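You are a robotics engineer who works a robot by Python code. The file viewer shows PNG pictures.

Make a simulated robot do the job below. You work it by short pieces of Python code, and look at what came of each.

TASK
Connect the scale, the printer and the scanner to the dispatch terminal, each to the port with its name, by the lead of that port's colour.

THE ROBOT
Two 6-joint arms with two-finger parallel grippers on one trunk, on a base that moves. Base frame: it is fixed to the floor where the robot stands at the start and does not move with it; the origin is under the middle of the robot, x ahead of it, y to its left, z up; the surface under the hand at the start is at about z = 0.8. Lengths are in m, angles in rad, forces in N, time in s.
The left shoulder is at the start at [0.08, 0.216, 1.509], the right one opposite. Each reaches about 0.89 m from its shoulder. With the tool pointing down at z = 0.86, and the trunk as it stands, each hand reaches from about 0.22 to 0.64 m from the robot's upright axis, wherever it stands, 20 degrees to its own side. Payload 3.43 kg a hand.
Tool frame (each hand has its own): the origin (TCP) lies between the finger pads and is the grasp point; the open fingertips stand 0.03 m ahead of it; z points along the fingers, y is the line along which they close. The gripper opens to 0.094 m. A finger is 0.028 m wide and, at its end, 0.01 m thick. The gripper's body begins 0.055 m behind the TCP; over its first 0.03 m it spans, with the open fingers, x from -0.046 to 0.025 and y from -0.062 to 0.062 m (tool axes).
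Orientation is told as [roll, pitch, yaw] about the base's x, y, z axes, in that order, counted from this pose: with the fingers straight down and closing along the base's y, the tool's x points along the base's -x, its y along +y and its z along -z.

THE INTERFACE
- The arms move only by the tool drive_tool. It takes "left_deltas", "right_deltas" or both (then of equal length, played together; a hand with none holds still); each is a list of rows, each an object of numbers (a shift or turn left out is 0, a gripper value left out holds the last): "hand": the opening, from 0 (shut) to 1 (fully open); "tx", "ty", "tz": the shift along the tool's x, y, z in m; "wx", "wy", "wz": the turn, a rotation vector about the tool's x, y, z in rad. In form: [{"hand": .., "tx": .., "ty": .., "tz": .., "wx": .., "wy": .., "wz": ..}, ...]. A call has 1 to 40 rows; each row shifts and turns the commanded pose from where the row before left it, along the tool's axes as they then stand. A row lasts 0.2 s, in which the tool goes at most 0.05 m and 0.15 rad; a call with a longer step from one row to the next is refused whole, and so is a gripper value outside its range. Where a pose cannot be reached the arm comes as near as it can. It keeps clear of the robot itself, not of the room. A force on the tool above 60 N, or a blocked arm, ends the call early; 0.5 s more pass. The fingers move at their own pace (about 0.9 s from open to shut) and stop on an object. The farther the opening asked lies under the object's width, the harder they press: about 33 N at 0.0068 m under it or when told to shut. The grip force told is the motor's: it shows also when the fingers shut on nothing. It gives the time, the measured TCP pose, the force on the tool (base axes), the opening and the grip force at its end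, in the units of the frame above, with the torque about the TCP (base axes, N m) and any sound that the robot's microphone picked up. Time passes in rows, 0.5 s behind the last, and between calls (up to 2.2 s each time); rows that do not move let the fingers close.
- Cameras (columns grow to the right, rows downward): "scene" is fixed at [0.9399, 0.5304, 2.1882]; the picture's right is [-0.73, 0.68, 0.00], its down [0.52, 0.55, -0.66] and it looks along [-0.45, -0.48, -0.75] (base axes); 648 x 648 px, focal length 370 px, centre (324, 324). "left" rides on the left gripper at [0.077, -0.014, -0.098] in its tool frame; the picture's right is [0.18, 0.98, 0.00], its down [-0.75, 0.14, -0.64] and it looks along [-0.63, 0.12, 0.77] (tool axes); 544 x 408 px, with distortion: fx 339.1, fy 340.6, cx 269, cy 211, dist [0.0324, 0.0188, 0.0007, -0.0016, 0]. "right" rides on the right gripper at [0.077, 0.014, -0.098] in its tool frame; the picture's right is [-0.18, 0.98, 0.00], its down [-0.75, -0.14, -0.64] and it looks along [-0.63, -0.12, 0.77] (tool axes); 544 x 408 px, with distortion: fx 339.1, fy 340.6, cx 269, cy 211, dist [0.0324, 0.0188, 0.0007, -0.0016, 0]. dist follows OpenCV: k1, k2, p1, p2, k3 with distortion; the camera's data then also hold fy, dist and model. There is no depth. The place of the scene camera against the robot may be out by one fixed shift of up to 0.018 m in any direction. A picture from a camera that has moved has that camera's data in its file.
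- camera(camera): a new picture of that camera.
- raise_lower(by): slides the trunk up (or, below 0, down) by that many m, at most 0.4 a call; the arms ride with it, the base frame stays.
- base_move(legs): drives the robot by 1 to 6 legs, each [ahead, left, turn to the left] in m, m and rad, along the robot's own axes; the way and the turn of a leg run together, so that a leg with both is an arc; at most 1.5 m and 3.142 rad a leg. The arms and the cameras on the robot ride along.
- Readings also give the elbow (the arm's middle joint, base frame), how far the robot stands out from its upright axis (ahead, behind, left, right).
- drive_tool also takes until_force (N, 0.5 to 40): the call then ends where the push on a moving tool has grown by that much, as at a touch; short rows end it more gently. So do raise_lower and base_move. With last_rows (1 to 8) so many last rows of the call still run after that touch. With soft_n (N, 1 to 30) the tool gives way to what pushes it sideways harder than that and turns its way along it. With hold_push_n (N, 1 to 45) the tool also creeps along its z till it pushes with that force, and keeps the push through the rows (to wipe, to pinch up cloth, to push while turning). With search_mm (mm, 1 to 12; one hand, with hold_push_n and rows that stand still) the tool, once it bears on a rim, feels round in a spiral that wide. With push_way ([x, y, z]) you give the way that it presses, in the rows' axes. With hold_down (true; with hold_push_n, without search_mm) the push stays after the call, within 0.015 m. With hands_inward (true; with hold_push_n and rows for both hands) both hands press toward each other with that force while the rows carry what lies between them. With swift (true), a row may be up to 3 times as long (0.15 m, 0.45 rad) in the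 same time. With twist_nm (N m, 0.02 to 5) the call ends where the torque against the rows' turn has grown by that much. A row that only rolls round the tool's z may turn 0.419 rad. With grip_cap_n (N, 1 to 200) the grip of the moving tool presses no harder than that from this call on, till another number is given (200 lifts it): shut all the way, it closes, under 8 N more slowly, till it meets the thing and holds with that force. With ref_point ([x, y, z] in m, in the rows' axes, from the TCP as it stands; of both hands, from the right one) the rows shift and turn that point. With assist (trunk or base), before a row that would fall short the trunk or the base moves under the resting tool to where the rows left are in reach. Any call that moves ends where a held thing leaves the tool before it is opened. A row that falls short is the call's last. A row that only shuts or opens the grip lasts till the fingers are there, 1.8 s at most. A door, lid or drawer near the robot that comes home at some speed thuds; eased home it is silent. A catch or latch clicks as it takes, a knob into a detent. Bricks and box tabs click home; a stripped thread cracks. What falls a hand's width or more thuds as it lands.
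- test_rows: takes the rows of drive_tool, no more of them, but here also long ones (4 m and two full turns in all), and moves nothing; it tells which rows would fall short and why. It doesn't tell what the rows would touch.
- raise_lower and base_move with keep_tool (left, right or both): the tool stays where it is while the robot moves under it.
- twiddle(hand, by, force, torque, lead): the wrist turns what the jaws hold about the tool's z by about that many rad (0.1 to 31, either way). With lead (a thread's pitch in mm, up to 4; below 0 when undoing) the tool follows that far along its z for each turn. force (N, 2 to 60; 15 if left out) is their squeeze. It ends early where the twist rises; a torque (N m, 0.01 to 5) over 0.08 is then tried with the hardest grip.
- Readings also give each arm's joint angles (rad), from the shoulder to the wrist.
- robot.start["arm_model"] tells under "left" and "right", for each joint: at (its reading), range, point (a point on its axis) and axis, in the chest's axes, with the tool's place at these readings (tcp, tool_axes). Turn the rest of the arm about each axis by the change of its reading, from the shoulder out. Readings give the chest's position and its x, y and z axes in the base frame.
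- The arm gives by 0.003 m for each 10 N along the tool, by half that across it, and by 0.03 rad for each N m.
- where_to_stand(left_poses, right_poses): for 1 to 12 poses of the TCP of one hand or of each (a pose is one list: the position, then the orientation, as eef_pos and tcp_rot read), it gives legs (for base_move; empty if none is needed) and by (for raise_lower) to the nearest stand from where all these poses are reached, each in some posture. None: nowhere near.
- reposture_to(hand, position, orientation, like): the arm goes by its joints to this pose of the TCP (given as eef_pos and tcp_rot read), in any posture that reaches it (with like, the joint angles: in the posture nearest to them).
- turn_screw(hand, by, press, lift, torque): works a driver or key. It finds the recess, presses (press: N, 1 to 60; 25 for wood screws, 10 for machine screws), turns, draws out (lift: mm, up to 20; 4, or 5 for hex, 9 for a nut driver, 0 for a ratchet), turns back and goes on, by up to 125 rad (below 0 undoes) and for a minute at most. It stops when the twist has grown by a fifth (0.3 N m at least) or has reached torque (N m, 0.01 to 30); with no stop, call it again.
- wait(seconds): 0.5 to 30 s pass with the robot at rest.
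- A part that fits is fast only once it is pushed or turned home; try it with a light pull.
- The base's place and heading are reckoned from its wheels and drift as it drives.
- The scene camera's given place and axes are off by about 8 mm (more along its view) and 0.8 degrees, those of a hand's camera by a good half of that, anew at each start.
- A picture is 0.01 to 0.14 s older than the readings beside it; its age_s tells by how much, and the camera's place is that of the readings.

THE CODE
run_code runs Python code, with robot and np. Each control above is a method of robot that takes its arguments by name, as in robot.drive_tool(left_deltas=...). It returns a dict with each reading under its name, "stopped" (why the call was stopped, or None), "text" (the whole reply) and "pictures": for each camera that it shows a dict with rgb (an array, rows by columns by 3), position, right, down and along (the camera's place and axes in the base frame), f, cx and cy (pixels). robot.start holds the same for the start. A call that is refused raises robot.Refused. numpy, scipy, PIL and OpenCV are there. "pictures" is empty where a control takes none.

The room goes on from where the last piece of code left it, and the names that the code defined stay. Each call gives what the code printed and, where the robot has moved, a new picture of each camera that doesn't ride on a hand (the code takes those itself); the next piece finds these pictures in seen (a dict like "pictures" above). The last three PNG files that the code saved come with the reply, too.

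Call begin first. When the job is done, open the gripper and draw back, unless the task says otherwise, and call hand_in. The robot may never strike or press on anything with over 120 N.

Request:
begin()

```text
The code runs in /workdir/runs/start0.
t: 0.0
left_eef_pos: [0.6191, 0.0057, 1.0865]
left_tcp_rot: [0.0, -0.001, 0.0]
left_force: [0.3, 0.1, 0.1]
left_wrist_torque: [-0.08, -0.01, 0.03]
left_opening: 0.0939
left_finger_force: 0.0
left_joint angles: [-0.372, 0.695, 0.0, 1.112, 0.0, -1.808, 0.372]
left_elbow: [0.323, 0.1228, 1.2551]
right_eef_pos: [0.4579, -0.4582, 1.0599]
right_tcp_rot: [0.0, 0.0, 0.0]
right_force: [-0.3, -0.3, 0.5]
right_wrist_torque: [-0.02, 0.01, 0.0]
right_opening: 0.094
right_finger_force: 0.1
right_joint angles: [0.569, 0.3, 0.0, 1.677, 0.0, -1.977, -0.569]
right_elbow: [0.1981, -0.2941, 1.1736]
trunk travel left (down, up): [-0.84, 0.0]
robot x, y, heading: [-0.0042, 0.0015, 0.001]
stands out: [0.668, 0.332, 0.306, 0.52]
chest position: [-0.0002, -0.0005, 1.5087]
chest axes: [[1.0, 0.0, -0.0003], [0.0, 1.0, 0.0001], [0.0003, -0.0001, 1.0]]
at 0 s; pictures: scene
```

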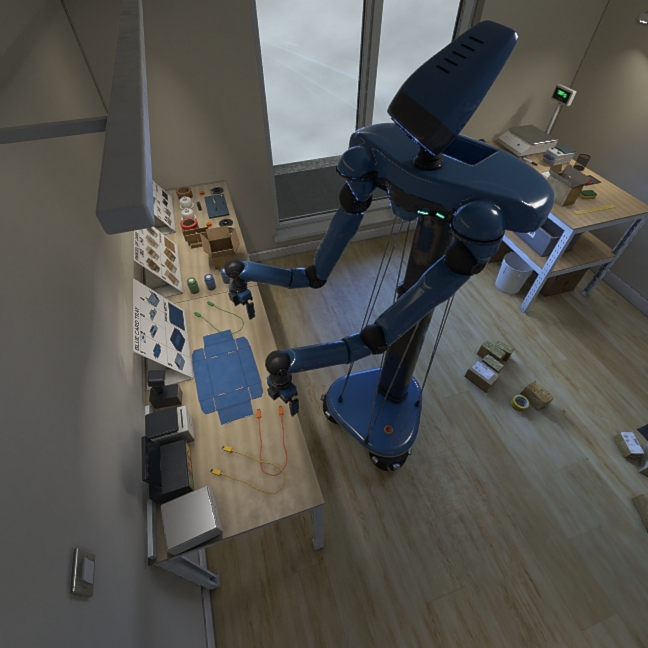

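```python
import numpy as np, cv2
from PIL import Image
print(robot.start.keys())
print(robot.start['arm_model'])
def save(p,name,s=1,crop=None):
    im=Image.fromarray(p['rgb'] if isinstance(p,dict) else p)
    if crop: im=im.crop(crop)
    if s!=1: im=im.resize((int(im.width*s),int(im.height*s)),Image.LANCZOS)
    im.save(name)
sc=robot.start['pictures']['scene']
save(sc,'sc.png',3,(110,250,350,590))
l=robot.camera(camera='left'); r=robot.camera(camera='right')
print(l['text']); print({k:v for k,v in l['pictures']['left'].items() if k!='rgb'})
save(l['pictures']['left'],'l.png',2); save(r['pictures']['right'],'r.png',2)
```

```text
dict_keys(['stopped', 'text', 't', 'left_eef_pos', 'left_tcp_rot', 'left_force', 'left_wrist_torque', 'left_opening', 'left_finger_force', 'left_joint angles', 'left_elbow', 'right_eef_pos', 'right_tcp_rot', 'right_force', 'right_wrist_torque', 'right_opening', 'right_finger_force', 'right_joint angles', 'right_elbow', 'trunk travel left (down, up)', 'robot x, y, heading', 'stands out', 'chest position', 'chest axes', 'pictures', 'arm_model'])
{'left': {'at': [-0.37228, 0.69516, 0.0, 1.11212, -0.00017, -1.80729, 0.37158], 'range': [[-1.8675, 1.8675], [-1.15192, 2.16421], [0.0, 0.0], [0.03491, 2.56563], [-2.86234, 2.86234], [-2.00713, 2.00713], [-3.00197, 3.00197]], 'point': [[0.0796, 0.2158, 0.1021], [0.0796, 0.2158, 0.0002], [0.1445, 0.1904, -0.0833], [0.3224, 0.121, -0.2543], [0.4225, 0.0819, -0.2665], [0.6181, 0.0056, -0.2159], [0.6181, 0.0056, -0.2859]], 'axis': [[-0.0003, 0.0001, 1.0], [-0.3637, -0.9315, 0.0], [0.0, 0.0, 0.0], [-0.3637, -0.9315, 0.0], [-0.9056, 0.3535, -0.2345], [-0.3636, -0.9315, -0.0002], [-0.0002, -0.0001, 1.0]], 'slides': [False, False, False, False, False, False, False], 'tcp': [0.6181, 0.0056, -0.4209], 'tool_axes':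 [[-1.0, 0.0007, -0.0002], [0.0007, 1.0, 0.0001], [0.0002, 0.0001, -1.0]]}, 'right': {'at': [0.56933, 0.30089, 0.0, 1.67726, 0.0, -1.97816, -0.56933], 'range': [[-1.8675, 1.8675], [-1.15192, 2.16421], [0.0, 0.0], [0.03491, 2.56563], [-2.86234, 2.86234], [-2.00713, 2.00713], [-3.00197, 3.00197]], 'point': [[0.0796, -0.2155, 0.1021], [0.0796, -0.2155, 0.0003], [0.1068, -0.2329, -0.1036], [0.1999, -0.2925, -0.3349], [0.2908, -0.3507, -0.3286], [0.4578, -0.4576, -0.243], [0.4578, -0.4576, -0.313]], 'axis': [[0.0003, -0.0001, -1.0], [-0.5391, -0.8422, -0.0001], [0.0, 0.0, 0.0], [-0.5391, -0.8422, -0.0001], [0.7733, -0.495, 0.3963], [-0.5391, -0.8422, 0.0], [0.0002, -0.0001, -1.0]], 'slides': [False, False, False, False, False, False, False], 'tcp': [0.4579, -0.4576, -0.448], 'tool_axes': [[-1.0, 0.0001, -0.0002], [0.0001, 1.0, -0.0001], [0.0002, -0.0001, -1.0]]}}
taken
{'position': array([ 0.5421, -0.0078,  1.1842]), 'right': array([-0.183 ,  0.9831,  0.0018]), 'down': array([0.7539, 0.1391, 0.6421]), 'along': array([ 0.631 ,  0.1187, -0.7667]), 'f': 339.1, 'cx': 269.0, 'cy': 211.0, 'fy': 340.6, 'dist': array([ 0.0324,  0.0188,  0.0007, -0.0016,  0.    ]), 'model': 'radial', 'age_s': 0.044}
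at 0 s; pictures: sc.png, l.png, r.png
```

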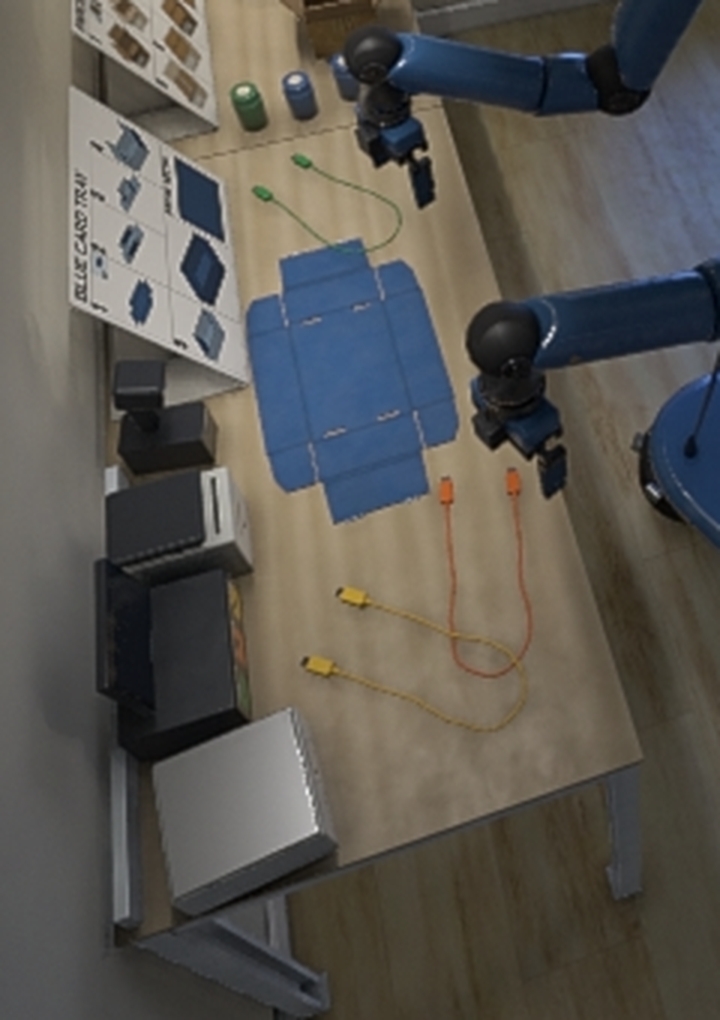

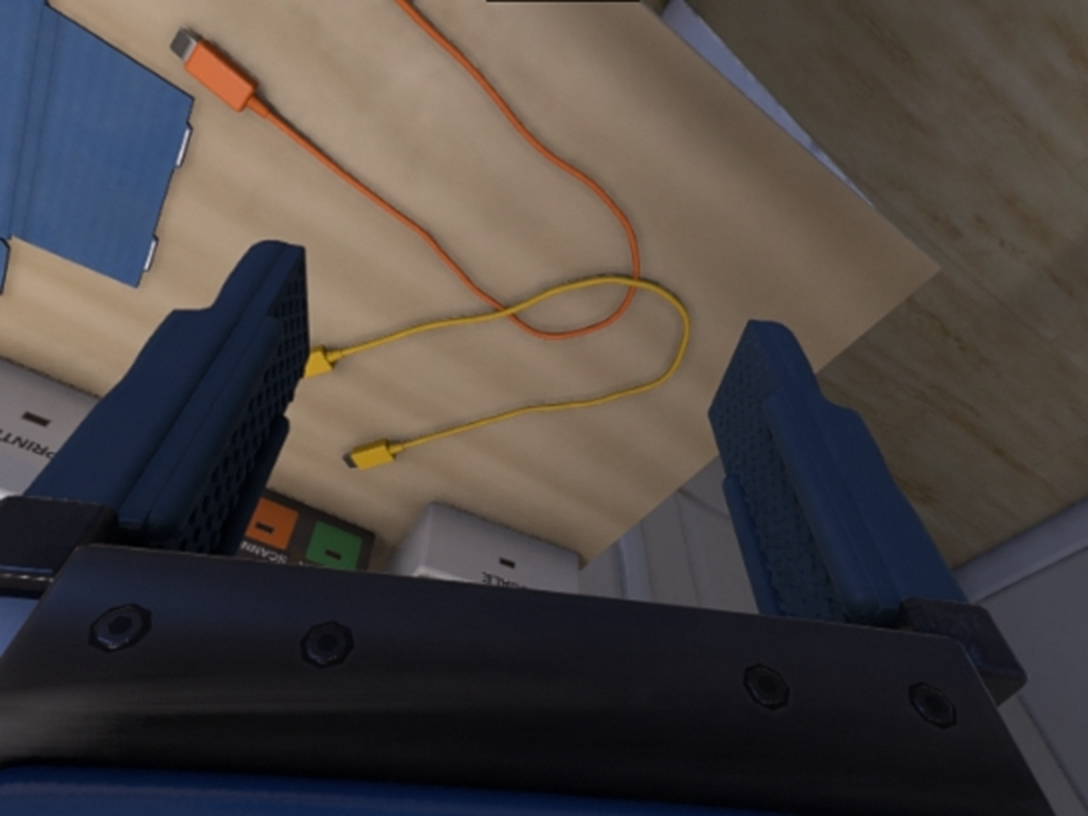

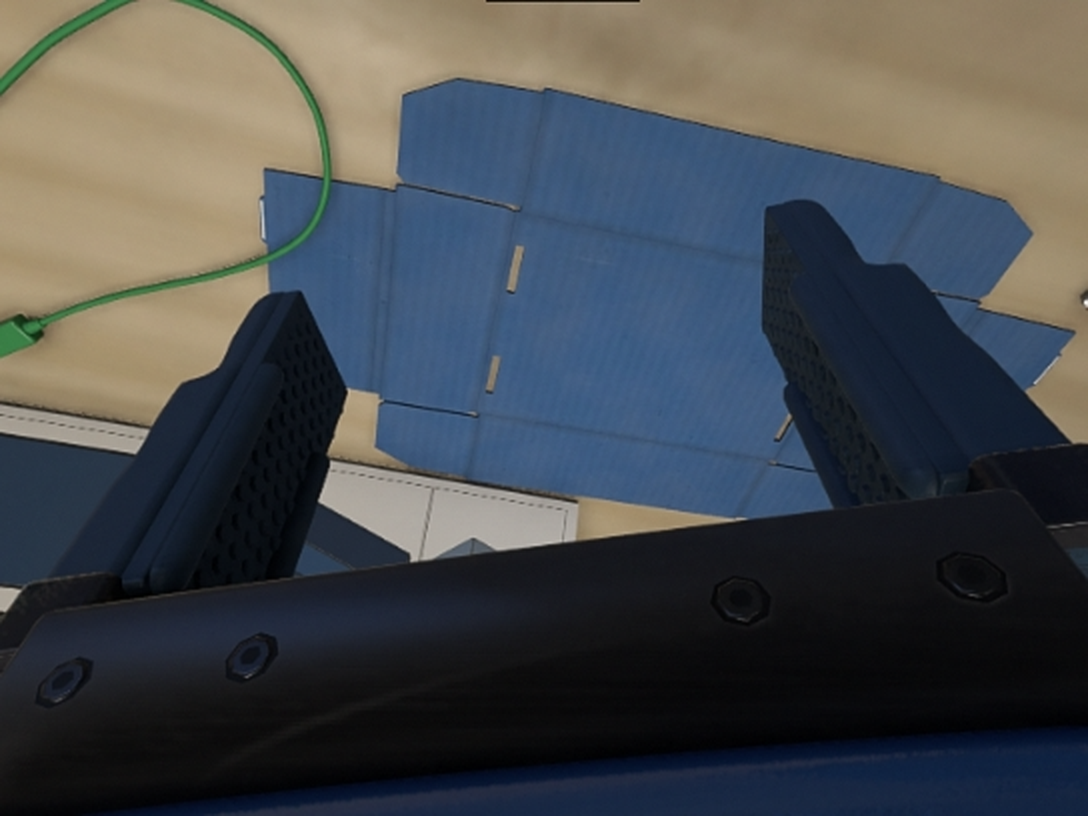

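```python
from scipy.spatial.transform import Rotation as Rot
np.set_printoptions(precision=4,suppress=True)
def ray(p,u,v):
    if 'dist' in p and p['dist'] is not None:
        K=np.array([[p['f'],0,p['cx']],[0,p.get('fy',p['f']),p['cy']],[0,0,1.]])
        x,y=cv2.undistortPoints(np.array([[[u,v]]],float),K,np.array(p['dist'],float))[0,0]
    else:
        x=(u-p['cx'])/p['f']; y=(v-p['cy'])/p['f']
    d=x*np.array(p['right'])+y*np.array(p['down'])+np.array(p['along'])
    return np.array(p['position']),d/np.linalg.norm(d)
def onz(p,u,v,z=0.8):
    o,d=ray(p,u,v); return o+d*(z-o[2])/d[2]
def proj(p,X):
    X=np.atleast_2d(X)-np.array(p['position'])
    c=np.stack([X@p['right'],X@p['down'],X@p['along']],1)
    K=np.array([[p['f'],0,p['cx']],[0,p.get('fy',p['f']),p['cy']],[0,0,1.]])
    d=np.array(p['dist'],float) if 'dist' in p else np.zeros(5)
    return cv2.projectPoints(c,np.zeros(3),np.zeros(3),K,d)[0][:,0]
def tri(obs):
    A=np.zeros((3,3));b=np.zeros(3);rs=[]
    for p,u,v in obs:
        o,d=ray(p,u,v);M=np.eye(3)-np.outer(d,d);A+=M;b+=M@o;rs.append((o,M))
    X=np.linalg.solve(A,b)
    return X,[round(float(np.linalg.norm(M@(X-o))),4) for o,M in rs]
def S(u,v,z=0.8): return onz(sc,110+u/3,250+v/3,z)
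for n,(u,v) in dict(corner=(641,760),edge2=(443,100),backcorner=(135,940),o1=(446,490),o2=(513,483),y1=(352,596),y2=(320,665),g1=(302,161),g2=(262,193),scaleL=(338,850),termL=(250,720),termR=(243,590),prL=(252,570),scanner=(215,465)).items(): print(n,S(u,v))
L0=l['pictures']['left'];R0=r['pictures']['right']
for n,(u,v) in dict(corner=(941,268),o1=(220,76),y2=(372,455),scale1=(430,503),scale2=(583,560),term=(375,535),pr=(0,360),pr2=(100,395)).items(): print(n,onz(L0,u/2,v/2))
print(onz(R0,5,168))
print(robot.start['text'])
```

```text
corner [0.6831 0.2544 0.8   ]
edge2 [ 0.1775 -0.8178  0.8   ]
backcorner [1.1965 0.0177 0.8   ]
o1 [ 0.6425 -0.1801  0.8   ]
o2 [ 0.5689 -0.1256  0.8   ]
y1 [ 0.8196 -0.142   0.8   ]
y2 [ 0.897  -0.0951  0.8   ]
g1 [ 0.4498 -0.8594  0.8   ]
g2 [ 0.5399 -0.8401  0.8   ]
scaleL [0.9925 0.0925 0.8   ]
termL [ 0.993  -0.0967  0.8   ]
termR [ 0.9176 -0.2445  0.8   ]
prL [ 0.8954 -0.2604  0.8   ]
scanner [ 0.8545 -0.4308  0.8   ]
corner [0.6922 0.2731 0.8   ]
o1 [ 0.6619 -0.1498  0.8   ]
y2 [ 0.9137 -0.0675  0.8   ]
scale1 [ 0.959  -0.0195  0.8   ]
scale2 [1.0075 0.1201 0.8   ]
term [ 1.0067 -0.0622  0.8   ]
pr [ 0.8703 -0.3109  0.8   ]
pr2 [ 0.8897 -0.2548  0.8   ]
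[ 0.5497 -0.8006  0.8   ]
t: 0.0
left_eef_pos: [0.6191, 0.0057, 1.0865]
left_tcp_rot: [0.0, -0.001, 0.0]
left_force: [0.3, 0.1, 0.1]
left_wrist_torque: [-0.08, -0.01, 0.03]
left_opening: 0.0939
left_finger_force: 0.0
left_joint angles: [-0.372, 0.695, 0.0, 1.112, 0.0, -1.808, 0.372]
left_elbow: [0.323, 0.1228, 1.2551]
right_eef_pos: [0.4579, -0.4582, 1.0599]
right_tcp_rot: [0.0, 0.0, 0.0]
right_force: [-0.3, -0.3, 0.5]
right_wrist_torque: [-0.02, 0.01, 0.0]
right_opening: 0.094
right_finger_force: 0.1
right_joint angles: [0.569, 0.3, 0.0, 1.677, 0.0, -1.977, -0.569]
right_elbow: [0.1981, -0.2941, 1.1736]
trunk travel left (down, up): [-0.84, 0.0]
robot x, y, heading: [-0.0042, 0.0015, 0.001]
stands out: [0.668, 0.332, 0.306, 0.52]
chest position: [-0.0002, -0.0005, 1.5087]
chest axes: [[1.0, 0.0, -0.0003], [0.0, 1.0, 0.0001], [0.0003, -0.0001, 1.0]]
at 0 s; pictures: none, as the robot has not moved
```

```python
R0m=np.diag([-1.,1,-1])
def rpy2R(r): return Rot.from_euler('xyz',r).as_matrix()@R0m
def R2rpy(R): return Rot.from_matrix(R@R0m).as_euler('xyz')
st={}
def upd(r):
    for k,v in r.items():
        if k not in('pictures',): st[k]=v
    return r
upd(robot.start)
def pose(h): return np.array(st[h+'_eef_pos']),rpy2R(st[h+'_tcp_rot'])
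def brief(r,h=None):
    s='t=%.1f stopped=%s'%(r['t'],r['stopped'])
    for a in ([h] if h else ['left','right']):
        s+='\n %s p=%s rot=%s F=%s op=%s gf=%s elbow=%s'%(a,r[a+'_eef_pos'],r[a+'_tcp_rot'],r[a+'_force'],r[a+'_opening'],r[a+'_finger_force'],r[a+'_elbow'])
    for k in r:
        if 'sound' in k: s+='\n %s: %s'%(k,r[k])
    print(s)
def mkrows(p0,Ra,p1,Rb,step=0.04,astep=0.12,hand=None,nmin=1):
    rv=Rot.from_matrix(Ra.T@Rb).as_rotvec()
    n=int(max(nmin,np.ceil(np.linalg.norm(p1-p0)/step),np.ceil(np.linalg.norm(rv)/astep)))
    rows=[];R=Ra.copy()
    for i in range(n):
        t=R.T@(p1-p0)/n; w=rv/n
        d=dict(tx=t[0],ty=t[1],tz=t[2],wx=w[0],wy=w[1],wz=w[2]); d={k:float(v) for k,v in d.items()}
        if hand is not None: d['hand']=float(hand)
        rows.append(d); R=R@Rot.from_rotvec(w).as_matrix()
    return rows
r=upd(robot.base_move(legs=[[0,0,-0.44],[0.08,0.2,0]]))
print(r['text'])
```

```text
t: 3.5
left_eef_pos: [0.716, -0.1199, 1.0862]
left_tcp_rot: [-0.002, 0.003, -0.447]
left_force: [0.3, 0.8, 0.3]
left_wrist_torque: [0.02, -0.02, 0.0]
left_opening: 0.0939
left_finger_force: 0.1
left_joint angles: [-0.372, 0.696, 0.0, 1.112, 0.0, -1.806, 0.372]
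left_elbow: [0.4942, 0.1078, 1.2502]
right_eef_pos: [0.3705, -0.4672, 1.0616]
right_tcp_rot: [-0.001, 0.001, -0.446]
right_force: [0.4, 0.9, 0.6]
right_wrist_torque: [0.02, 0.0, -0.03]
right_opening: 0.094
right_finger_force: 0.0
right_joint angles: [0.569, 0.302, 0.0, 1.676, 0.0, -1.977, -0.569]
right_elbow: [0.209, -0.2067, 1.1728]
trunk travel left (down, up): [-0.84, 0.0]
robot x, y, heading: [0.1551, 0.142, -0.442]
stands out: [0.669, 0.397, 0.361, 0.518]
chest position: [0.1557, 0.1444, 1.5079]
chest axes: [[0.9019, -0.432, -0.0011], [0.432, 0.9019, -0.002], [0.0019, 0.0013, 1.0]]
at 4 s; pictures: scene
```

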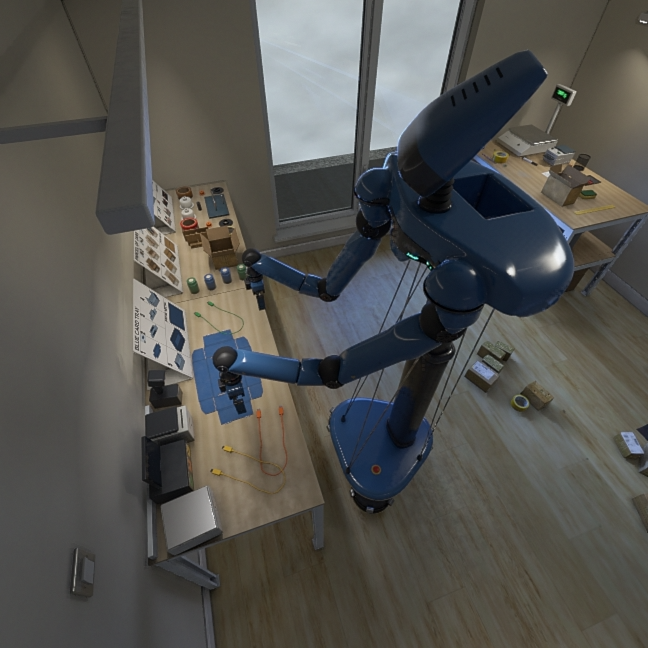

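```python
PSI=-0.44
RB=Rot.from_euler('z',PSI).as_matrix()
def W(b): return RB@np.array(b,float)
def B(w): return RB.T@np.array(w,float)
def ori(tilt=0,yaw=0,roll=0):
    # tilt: fingers forward (deg); yaw about vertical in bench frame (deg); roll about tool z
    return RB@Rot.from_euler('z',yaw,degrees=True).as_matrix()@Rot.from_euler('y',-tilt,degrees=True).as_matrix()@R0m@Rot.from_euler('z',roll,degrees=True).as_matrix()
def show(h):
    p,R=pose(h); print(h,'bench',B(p),'rpyB',np.degrees(R2rpy(RB.T@R)).round(1),'F',B(st[h+'_force']).round(1),'op',st[h+'_opening'],'gf',st[h+'_finger_force'],'elbowB',B(st[h+'_elbow']).round(3),'q',st[h+'_joint angles'],'stopped',st['stopped'])
def test(h,b,R=None):
    p0,Ra=pose(h); R=Ra if R is None else R
    rows=mkrows(p0,Ra,W(b),R)
    return robot.test_rows(**{h+'_deltas':rows})['text']
def go(h,b,R=None,step=0.035,astep=0.1,hand=None,quiet=False,**kw):
    p0,Ra=pose(h); R=Ra if R is None else R
    rows=mkrows(p0,Ra,W(b),R,step,astep,hand)
    assert len(rows)<=40
    r=upd(robot.drive_tool(**{h+'_deltas':rows},**kw))
    if not quiet: show(h)
    extra(r)
    return r
KEYS=set(robot.start.keys())
def extra(r):
    for ln in r['text'].split('\n'):
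        if ln.split(':')[0] not in KEYS and not ln.startswith('at '): print('  >>',ln)
pics={}
def cam(h,name=None,s=2,flip=True):
    p=robot.camera(camera=h)['pictures'][h]
    p['tcp']=pose(h) if h!='scene' else None
    if name:
        pics[name]=p
        im=Image.fromarray(p['rgb'])
        if flip: im=im.rotate(180)
        im.resize((im.width*s,im.height*s),Image.LANCZOS).save(name+'.png')
    return p
def uv(u,v,s=2): # from flipped, scaled picture to raw pixel
    return 543-((u+0.5)/s-0.5),407-((v+0.5)/s-0.5)
print(test('left',[0.66,0.30,1.0],ori(25)))
go('left',[0.66,0.30,1.0],ori(25))
cam('left','a1');
```

```text
every row is in reach
left bench [0.657  0.2985 1.0009] rpyB [  0.2 -25.   -0.4] F [-0.5 -0.2 -0.4] op 0.0939 gf 0.0 elbowB [0.261 0.38  1.161] q [-0.255, 0.197, 0.0, 1.573, -0.113, -1.349, 0.257] stopped None
  >> left joints allow a turn about the tool's z of: [3.142, -2.618]
at 6 s; pictures: scene, a1.png
```

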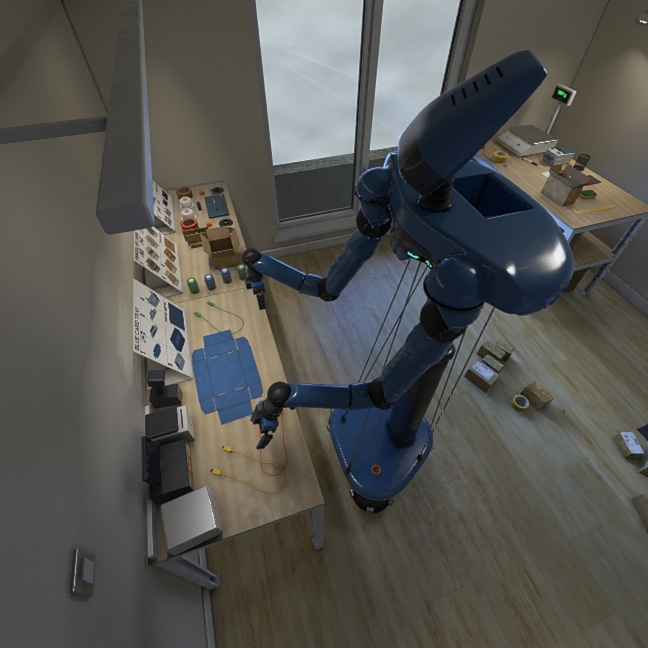

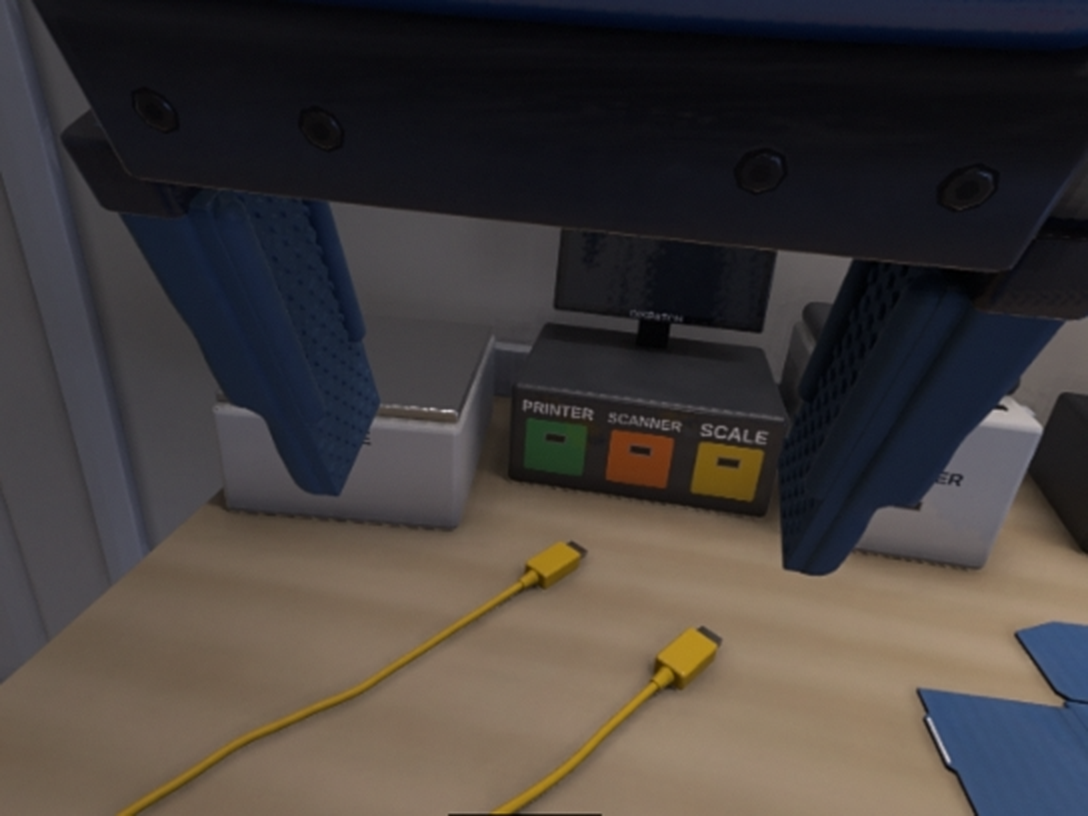

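```python
for b in ([0.8,0.45,0.92],[0.8,0.28,0.9],[0.8,0.0,0.92],[0.9,0.45,0.86],[0.9,0.2,0.86]):
    print(b,test('left',b,ori(25)))
```

```text
[0.8, 0.45, 0.92] every row is in reach
[0.8, 0.28, 0.9] left hand would fall short: row 5 (row 5: the arm is stretched; short by 0.026 m and 0.0 rad; the last pose is in reach with the trunk moved by -0.15 m; with assist the robot looks for a place from which the rows are in reach)
[0.8, 0.0, 0.92] left hand would fall short: row 6, 7, 8, 9 (row 6: the arm is stretched; short by 0.024 m and 0.0 rad; no clear posture reaches the last pose from here; it does with the base 0.1 m ahead and 0.0 to the left and the trunk moved by -0.3; with assist the robot looks for a place from which the rows are in reach)
[0.9, 0.45, 0.86] left hand would fall short: row 5, 6, 7, 8 (row 5: the arm is stretched; short by 0.014 m and 0.0 rad; the last pose is in reach with the trunk moved by -0.3 m; with assist the robot looks for a place from which the rows are in reach)
[0.9, 0.2, 0.86] left hand would fall short: row 5, 6, 7, 8 (row 5: the arm is stretched; short by 0.035 m and 0.0 rad; no clear posture reaches the last pose from here; it does with the base 0.1 m ahead and 0.0 to the left and the trunk moved by -0.3; with assist the robot looks for a place from which the rows are in reach)
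at 6 s; pictures: scene
```

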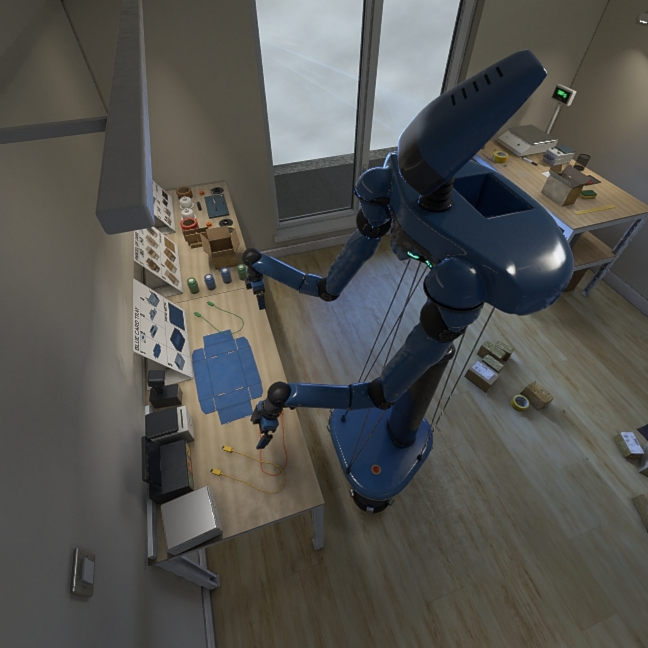

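```python
r=upd(robot.base_move(legs=[[0.12,0,0]])); print(r['stopped'],r['robot x, y, heading'],r['stands out']); extra(r)
r=upd(robot.raise_lower(by=-0.15,keep_tool='both')); extra(r)
show('left');show('right');print(B(st['chest position']))
for b in ([0.8,0.45,0.92],[0.8,0.28,0.9],[0.8,0.0,0.92],[0.9,0.45,0.86],[0.9,0.2,0.86],[0.9,0.0,0.86]):
    print(b,test('left',b,ori(25)))
cam('left','a2');
```

```text
None [0.2613, 0.0915, -0.451] [0.607, 0.394, 0.361, 0.52]
  >> right hand out of reach, approached as far as the arm can: row 1
left bench [0.7732 0.299  1.0022] rpyB [  0.3 -25.   -0.4] F [ 0.4 -0.  -0.1] op 0.0939 gf 0.0 elbowB [0.381 0.377 1.151] q [-0.255, 0.201, 0.0, 1.593, -0.113, -1.374, 0.255] stopped None
right bench [ 0.6485 -0.2684  1.0605] rpyB [ 0.1 -0.1 -0.3] F [-0.3 -0.5  0.2] op 0.094 gf 0.0 elbowB [ 0.394 -0.103  1.168] q [0.569, 0.307, 0.0, 1.691, 0.0, -2.0, -0.569] stopped None
[0.1941 0.1926 1.5004]
[0.8, 0.45, 0.92] every row is in reach
[0.8, 0.28, 0.9] every row is in reach
[0.8, 0.0, 0.92] left hand would fall short: row 7, 8 (row 7: the arm is stretched; short by 0.008 m and 0.0 rad; the last pose is in reach with the trunk moved by -0.2 m; with assist the robot looks for a place from which the rows are in reach)
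[0.9, 0.45, 0.86] left hand would fall short: row 7 (row 7: the arm is stretched; short by 0.028 m and 0.0 rad; the last pose is in reach with the trunk moved by -0.15 m; with assist the robot looks for a place from which the rows are in reach)
[0.9, 0.2, 0.86] left hand would fall short: row 5, 6 (row 5: the arm is stretched; short by 0.018 m and 0.0 rad; the last pose is in reach with the trunk moved by -0.2 m; with assist the robot looks for a place from which the rows are in reach)
[0.9, 0.0, 0.86] left hand would fall short: row 6, 7, 8, 9 (row 6: the arm is stretched; short by 0.036 m and 0.0 rad; the last pose is in reach with the trunk moved by -0.35 m; with assist the robot looks for a place from which the rows are in reach)
at 8 s; pictures: scene, a2.png
```

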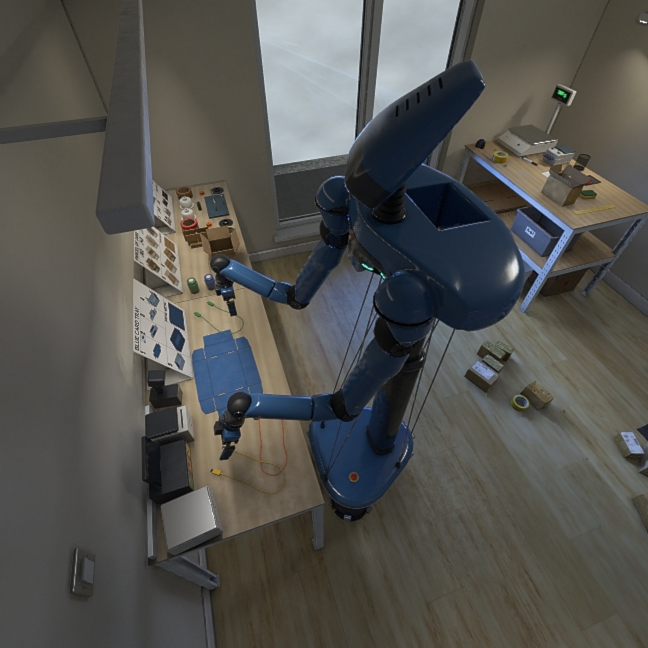

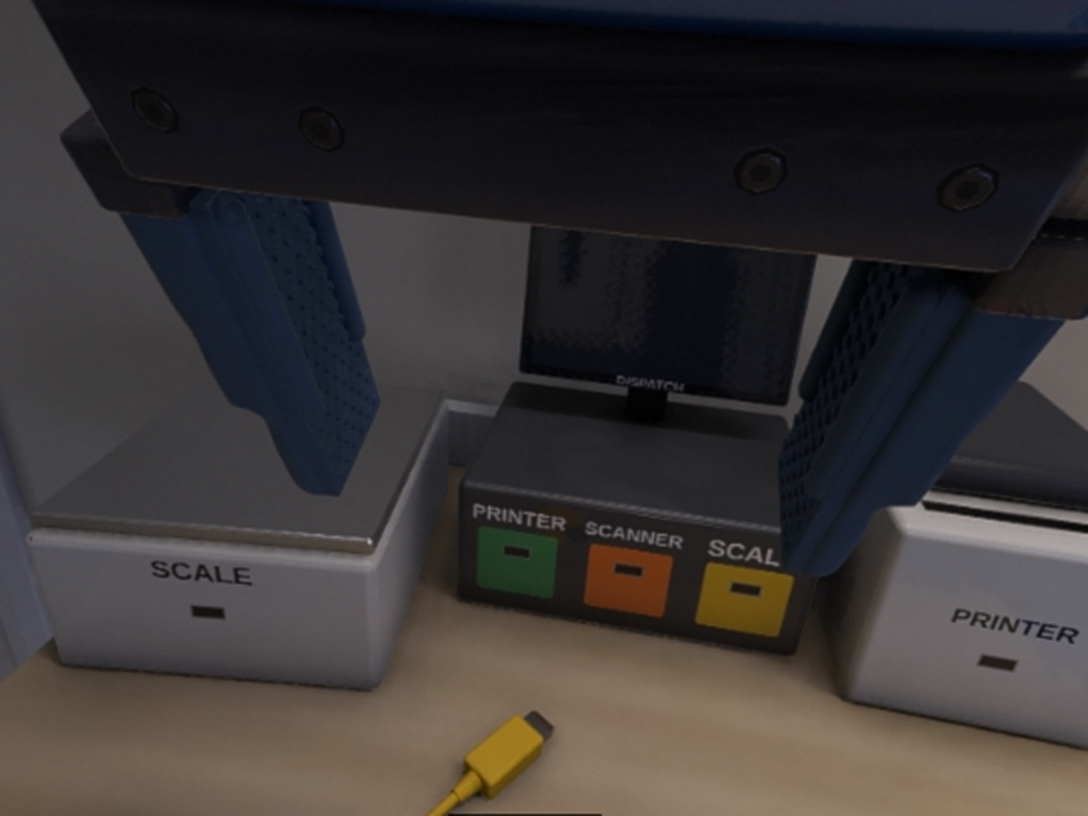

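```python
go('right',[0.74,-0.12,1.0],ori(28))
r=upd(robot.raise_lower(by=-0.2,keep_tool='both')); extra(r)
show('left');show('right');print(B(st['chest position']))
for b in ([0.8,0.45,0.92],[0.8,0.28,0.9],[0.8,0.0,0.92],[0.9,0.45,0.86],[0.92,0.2,0.86],[0.92,0.3,0.86]):
    print(b,test('left',b,ori(25)))
for b in ([0.92,0.1,0.86],[0.92,0.2,0.86],[0.94,0.0,0.86]):
    print(b,test('right',b,ori(25)))
cam('right','b1');cam('left','a3');
```

```text
right bench [ 0.7429 -0.1203  0.9979] rpyB [  0.2 -27.8  -0.3] F [ 0.1 -0.4  0.3] op 0.094 gf 0.0 elbowB [ 0.34  -0.04   1.142] q [0.246, 0.084, 0.0, 1.717, 0.12, -1.332, -0.248] stopped None
  >> right joints allow a turn about the tool's z of: [3.142, -2.618]
left bench [0.7738 0.2979 1.0022] rpyB [  0.3 -24.9  -0.5] F [-0.2 -0.4 -0.5] op 0.0939 gf 0.1 elbowB [0.448 0.362 0.982] q [-0.255, 0.415, 0.0, 1.963, -0.12, -1.955, 0.187] stopped None
right bench [ 0.7423 -0.1203  1.    ] rpyB [  0.2 -27.7  -0.3] F [ 0.3 -0.2  0.1] op 0.094 gf 0.0 elbowB [ 0.416 -0.059  0.968] q [0.246, 0.318, 0.0, 2.103, 0.127, -1.944, -0.175] stopped None
[0.1954 0.1933 1.2991]
[0.8, 0.45, 0.92] every row is in reach
[0.8, 0.28, 0.9] every row is in reach
[0.8, 0.0, 0.92] every row is in reach
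[0.9, 0.45, 0.86] every row is in reach
[0.92, 0.2, 0.86] every row is in reach
[0.92, 0.3, 0.86] every row is in reach
[0.92, 0.1, 0.86] every row is in reach
[0.92, 0.2, 0.86] every row is in reach
[0.94, 0.0, 0.86] every row is in reach
at 14 s; pictures: scene, b1.png, a3.png
```

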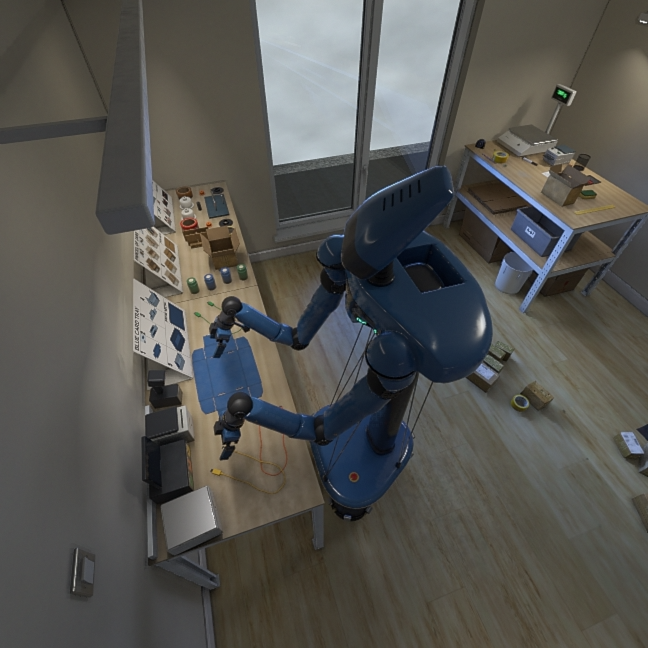

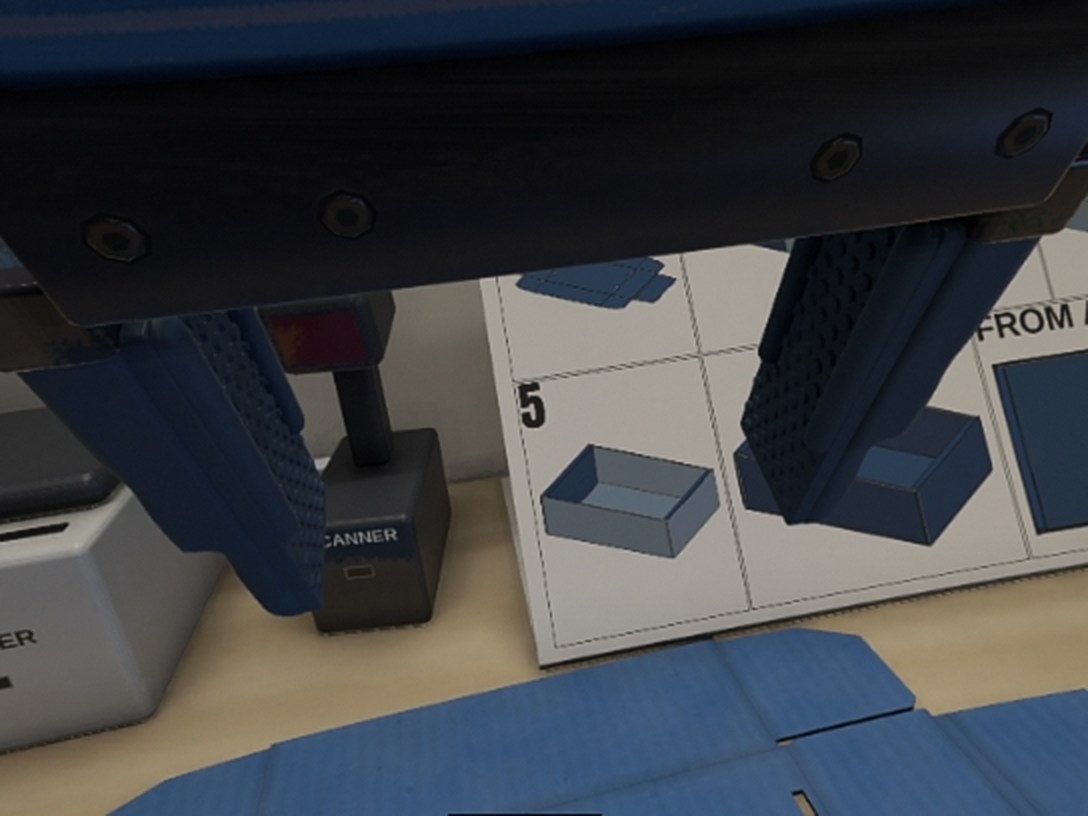

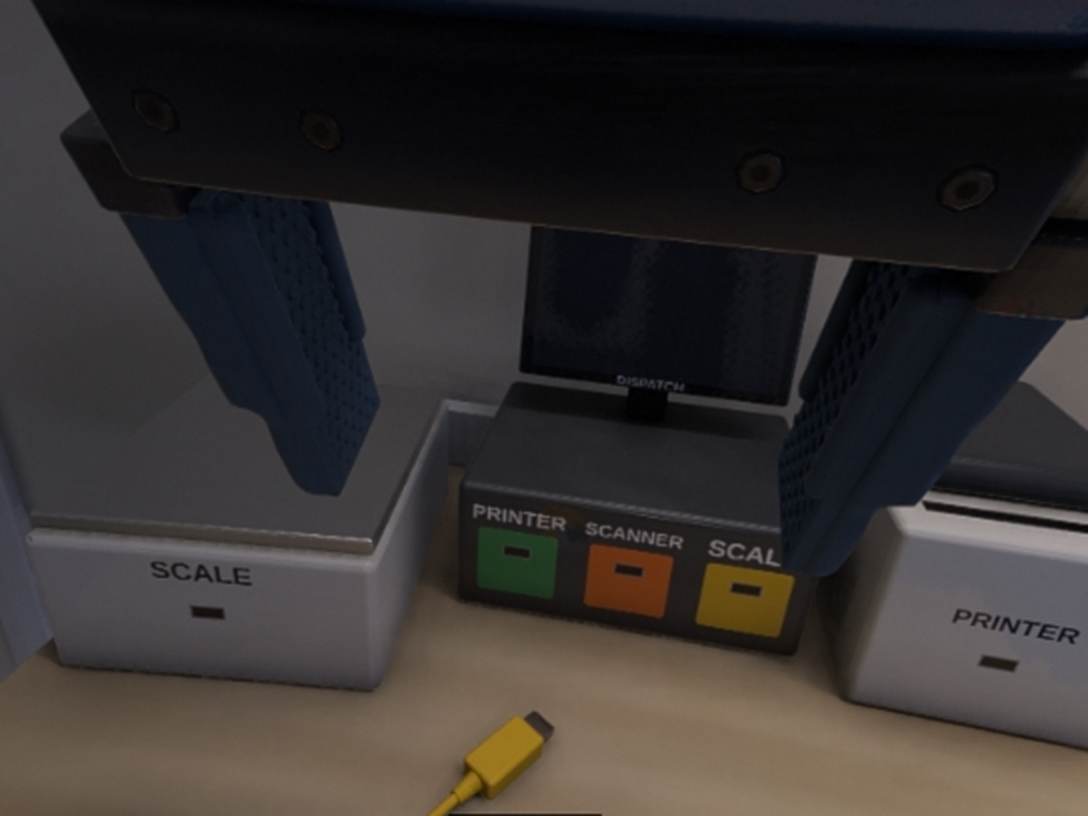

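```python
go('left',[0.81,0.46,0.89],ori(25)); cam('left','a4')
go('left',[0.84,0.29,0.88],ori(25)); cam('left','a5')
go('left',[0.83,0.12,0.89],ori(25)); cam('left','a6');
```

```text
left bench [0.8096 0.4578 0.8882] rpyB [ -0.1 -24.9   0.1] F [-0.3 -0.3  0.1] op 0.0939 gf 0.1 elbowB [0.422 0.425 0.969] q [0.115, 0.319, 0.0, 1.714, 0.044, -1.602, -0.096] stopped None
  >> left joints allow a turn about the tool's z of: [2.793, -2.967]
left bench [0.8406 0.2895 0.8811] rpyB [  0.1 -25.2   0.2] F [-0.5 -0.1 -0.1] op 0.0939 gf 0.1 elbowB [0.457 0.363 0.986] q [-0.237, 0.422, 0.0, 1.525, -0.106, -1.522, 0.23] stopped None
  >> left joints allow a turn about the tool's z of: [3.142, -2.793]
left bench [0.8294 0.1208 0.8894] rpyB [ -0.3 -25.   -0.1] F [ 0.3  0.6 -0.3] op 0.0939 gf 0.0 elbowB [0.474 0.285 1.019] q [-0.543, 0.592, 0.0, 1.276, -0.22, -1.487, 0.522] stopped None
  >> left joints allow a turn about the tool's z of: [3.491, -2.443]
at 19 s; pictures: scene, a4.png, a5.png, a6.png
```

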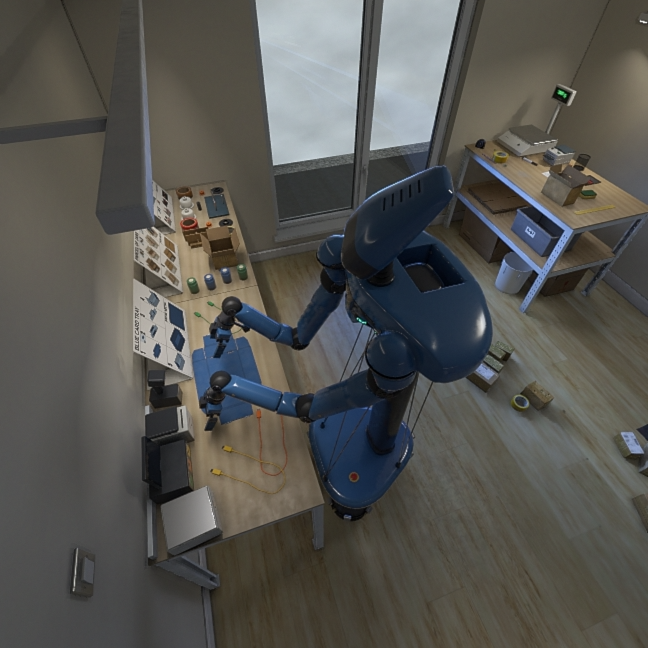

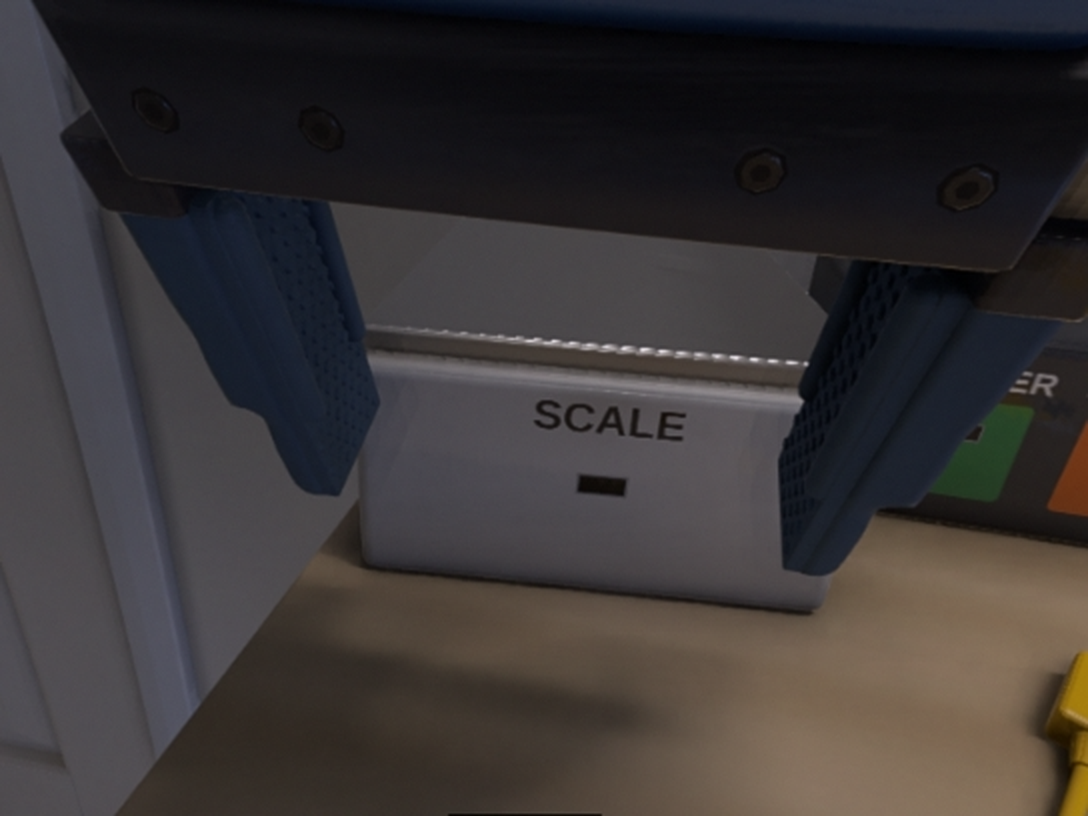

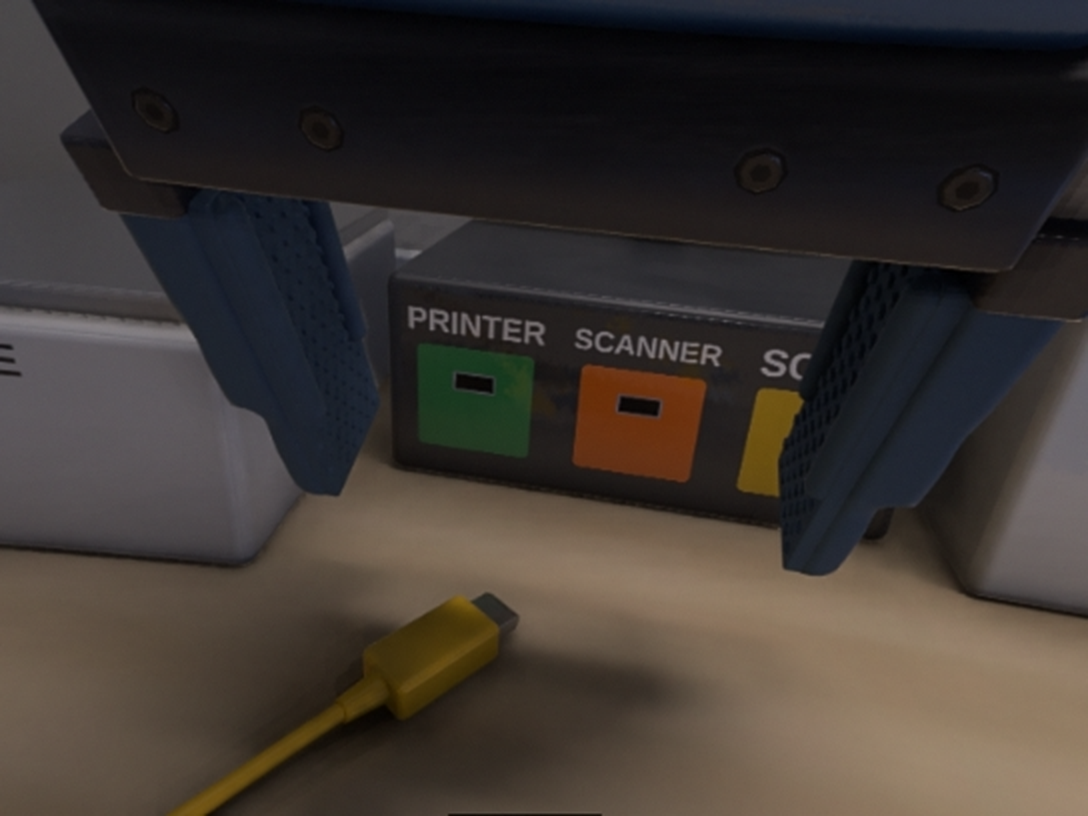

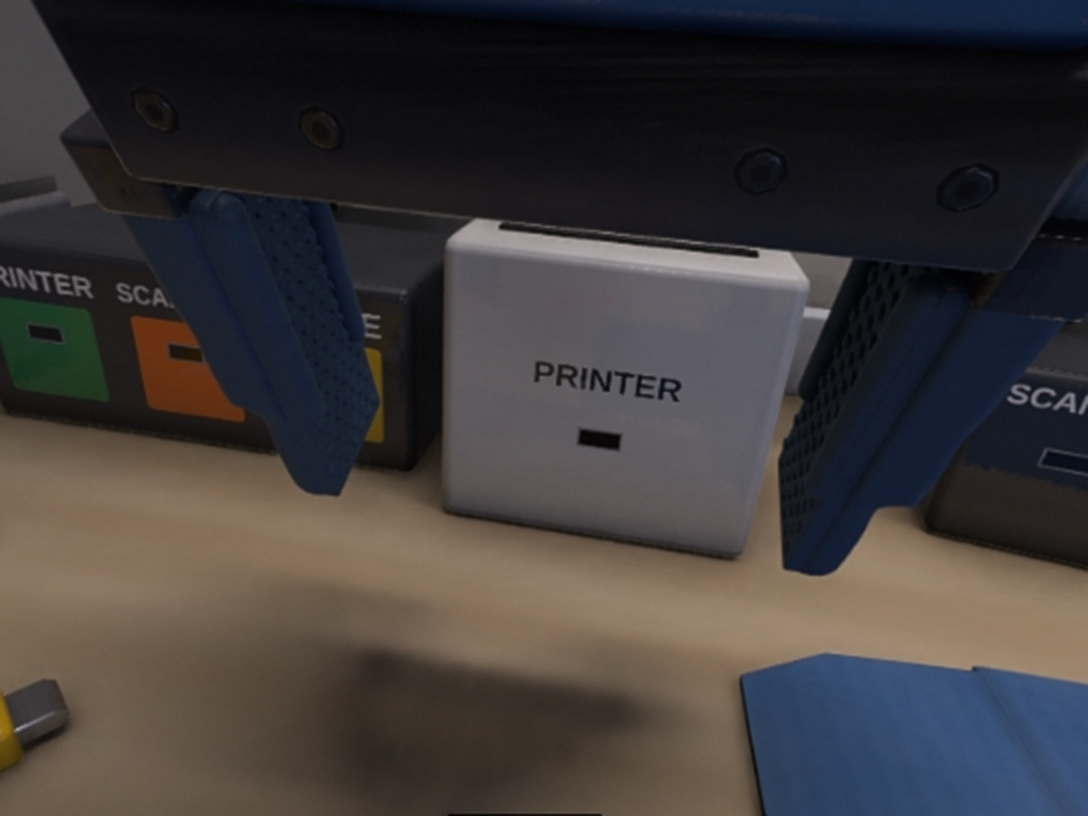

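```python
def T(*obs):
    X,e=tri([(pics[n],*uv(u,v)) for n,u,v in obs]); return B(X),e
print('green',T(('a3',516,552),('a5',474,383),('a6',45,333)))
print('orange',T(('a3',628,570),('a5',639,406),('a1',640,451)))
print('yellow',T(('a3',746,590),('a1',728,463)))
print('scale',T(('a3',207,612),('a4',602,486)))
print('printer',T(('a3',998,664),('a6',599,440)))
print('scanner',T(('b1',359,572),('a6',1066,461)))
print('scale bl',T(('a3',62,663),('a4',366,567)))
print('scale br',T(('a3',373,688),('a4',815,611),('a5',245,566)))
print('term bl',T(('a3',461,599),('a5',395,467),('a6',6,414)))
print('term br',T(('a3',793,654),('a5',880,541),('a6',408,470)))
print('pr bl',T(('a3',845,700),('a5',968,594),('a6',447,511)))
print('plug tip',T(('a3',543,717),('a5',503,605),('a6',58,695)))
for n,u,v in [('a6',447,511),('a6',738,558),('a6',926,528),('b1',318,633),('b1',430,623),('a4',366,567),('a4',815,611)]: print(n,B(onz(pics[n],*uv(u,v),0.8)))
def zoom(n,u,v,w=60,s=8,name=None):
    # u,v in flipped 2x picture
    im=Image.fromarray(pics[n]['rgb']).rotate(180)
    x0=int(u/2-w/2);y0=int(v/2-w/2)
    return im.crop((x0,y0,x0+w,y0+w)).resize((w*s,w*s),Image.BICUBIC)
def sheet(ims,name,cols=3):
    w,h=ims[0].size; rows=(len(ims)+cols-1)//cols
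    S_=Image.new('RGB',(w*min(cols,len(ims)),h*rows))
    for i,im in enumerate(ims): S_.paste(im,((i%cols)*w,(i//cols)*h))
    S_.save(name)
def gam(im,g=0.6): return Image.fromarray((255*(np.array(im)/255.)**g).astype(np.uint8))
sheet([gam(zoom(*a,w=50)) for a in [('a5',474,383),('a5',639,406),('a4',602,486),('a6',599,440),('a5',490,620),('a6',40,715)]],'z.png')
```

```text
green (array([0.9304, 0.3283, 0.839 ]), [0.0003, 0.0008, 0.0006])
orange (array([0.9282, 0.2725, 0.8412]), [0.0, 0.0007, 0.0007])
yellow (array([0.9255, 0.2176, 0.8435]), [0.0001, 0.0001])
scale (array([0.862 , 0.4472, 0.8383]), [0.0007, 0.0007])
printer (array([0.9104, 0.1156, 0.8401]), [0.0003, 0.0003])
scanner (array([ 0.9401, -0.036 ,  0.838 ]), [0.0038, 0.0038])
scale bl (array([0.8572, 0.5178, 0.7983]), [0.0003, 0.0003])
scale br (array([0.8704, 0.3788, 0.8007]), [0.0003, 0.0006, 0.0004])
term bl (array([0.933 , 0.3573, 0.7994]), [0.0013, 0.0012, 0.0012])
term br (array([0.933 , 0.1876, 0.8024]), [0.0013, 0.0006, 0.0008])
pr bl (array([0.9145, 0.1667, 0.7999]), [0.0007, 0.0009, 0.0004])
plug tip (array([0.8914, 0.302 , 0.7548]), [0.0142, 0.0221, 0.036])
a6 [0.9136 0.1665 0.8   ]
a6 [0.9152 0.0638 0.8   ]
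a6 [ 0.9536 -0.0087  0.8   ]
b1 [ 0.9399 -0.0084  0.8   ]
b1 [ 0.9309 -0.0685  0.8   ]
a4 [0.8559 0.5172 0.8   ]
a4 [0.8722 0.3784 0.8   ]
at 19 s; pictures: z.png
```

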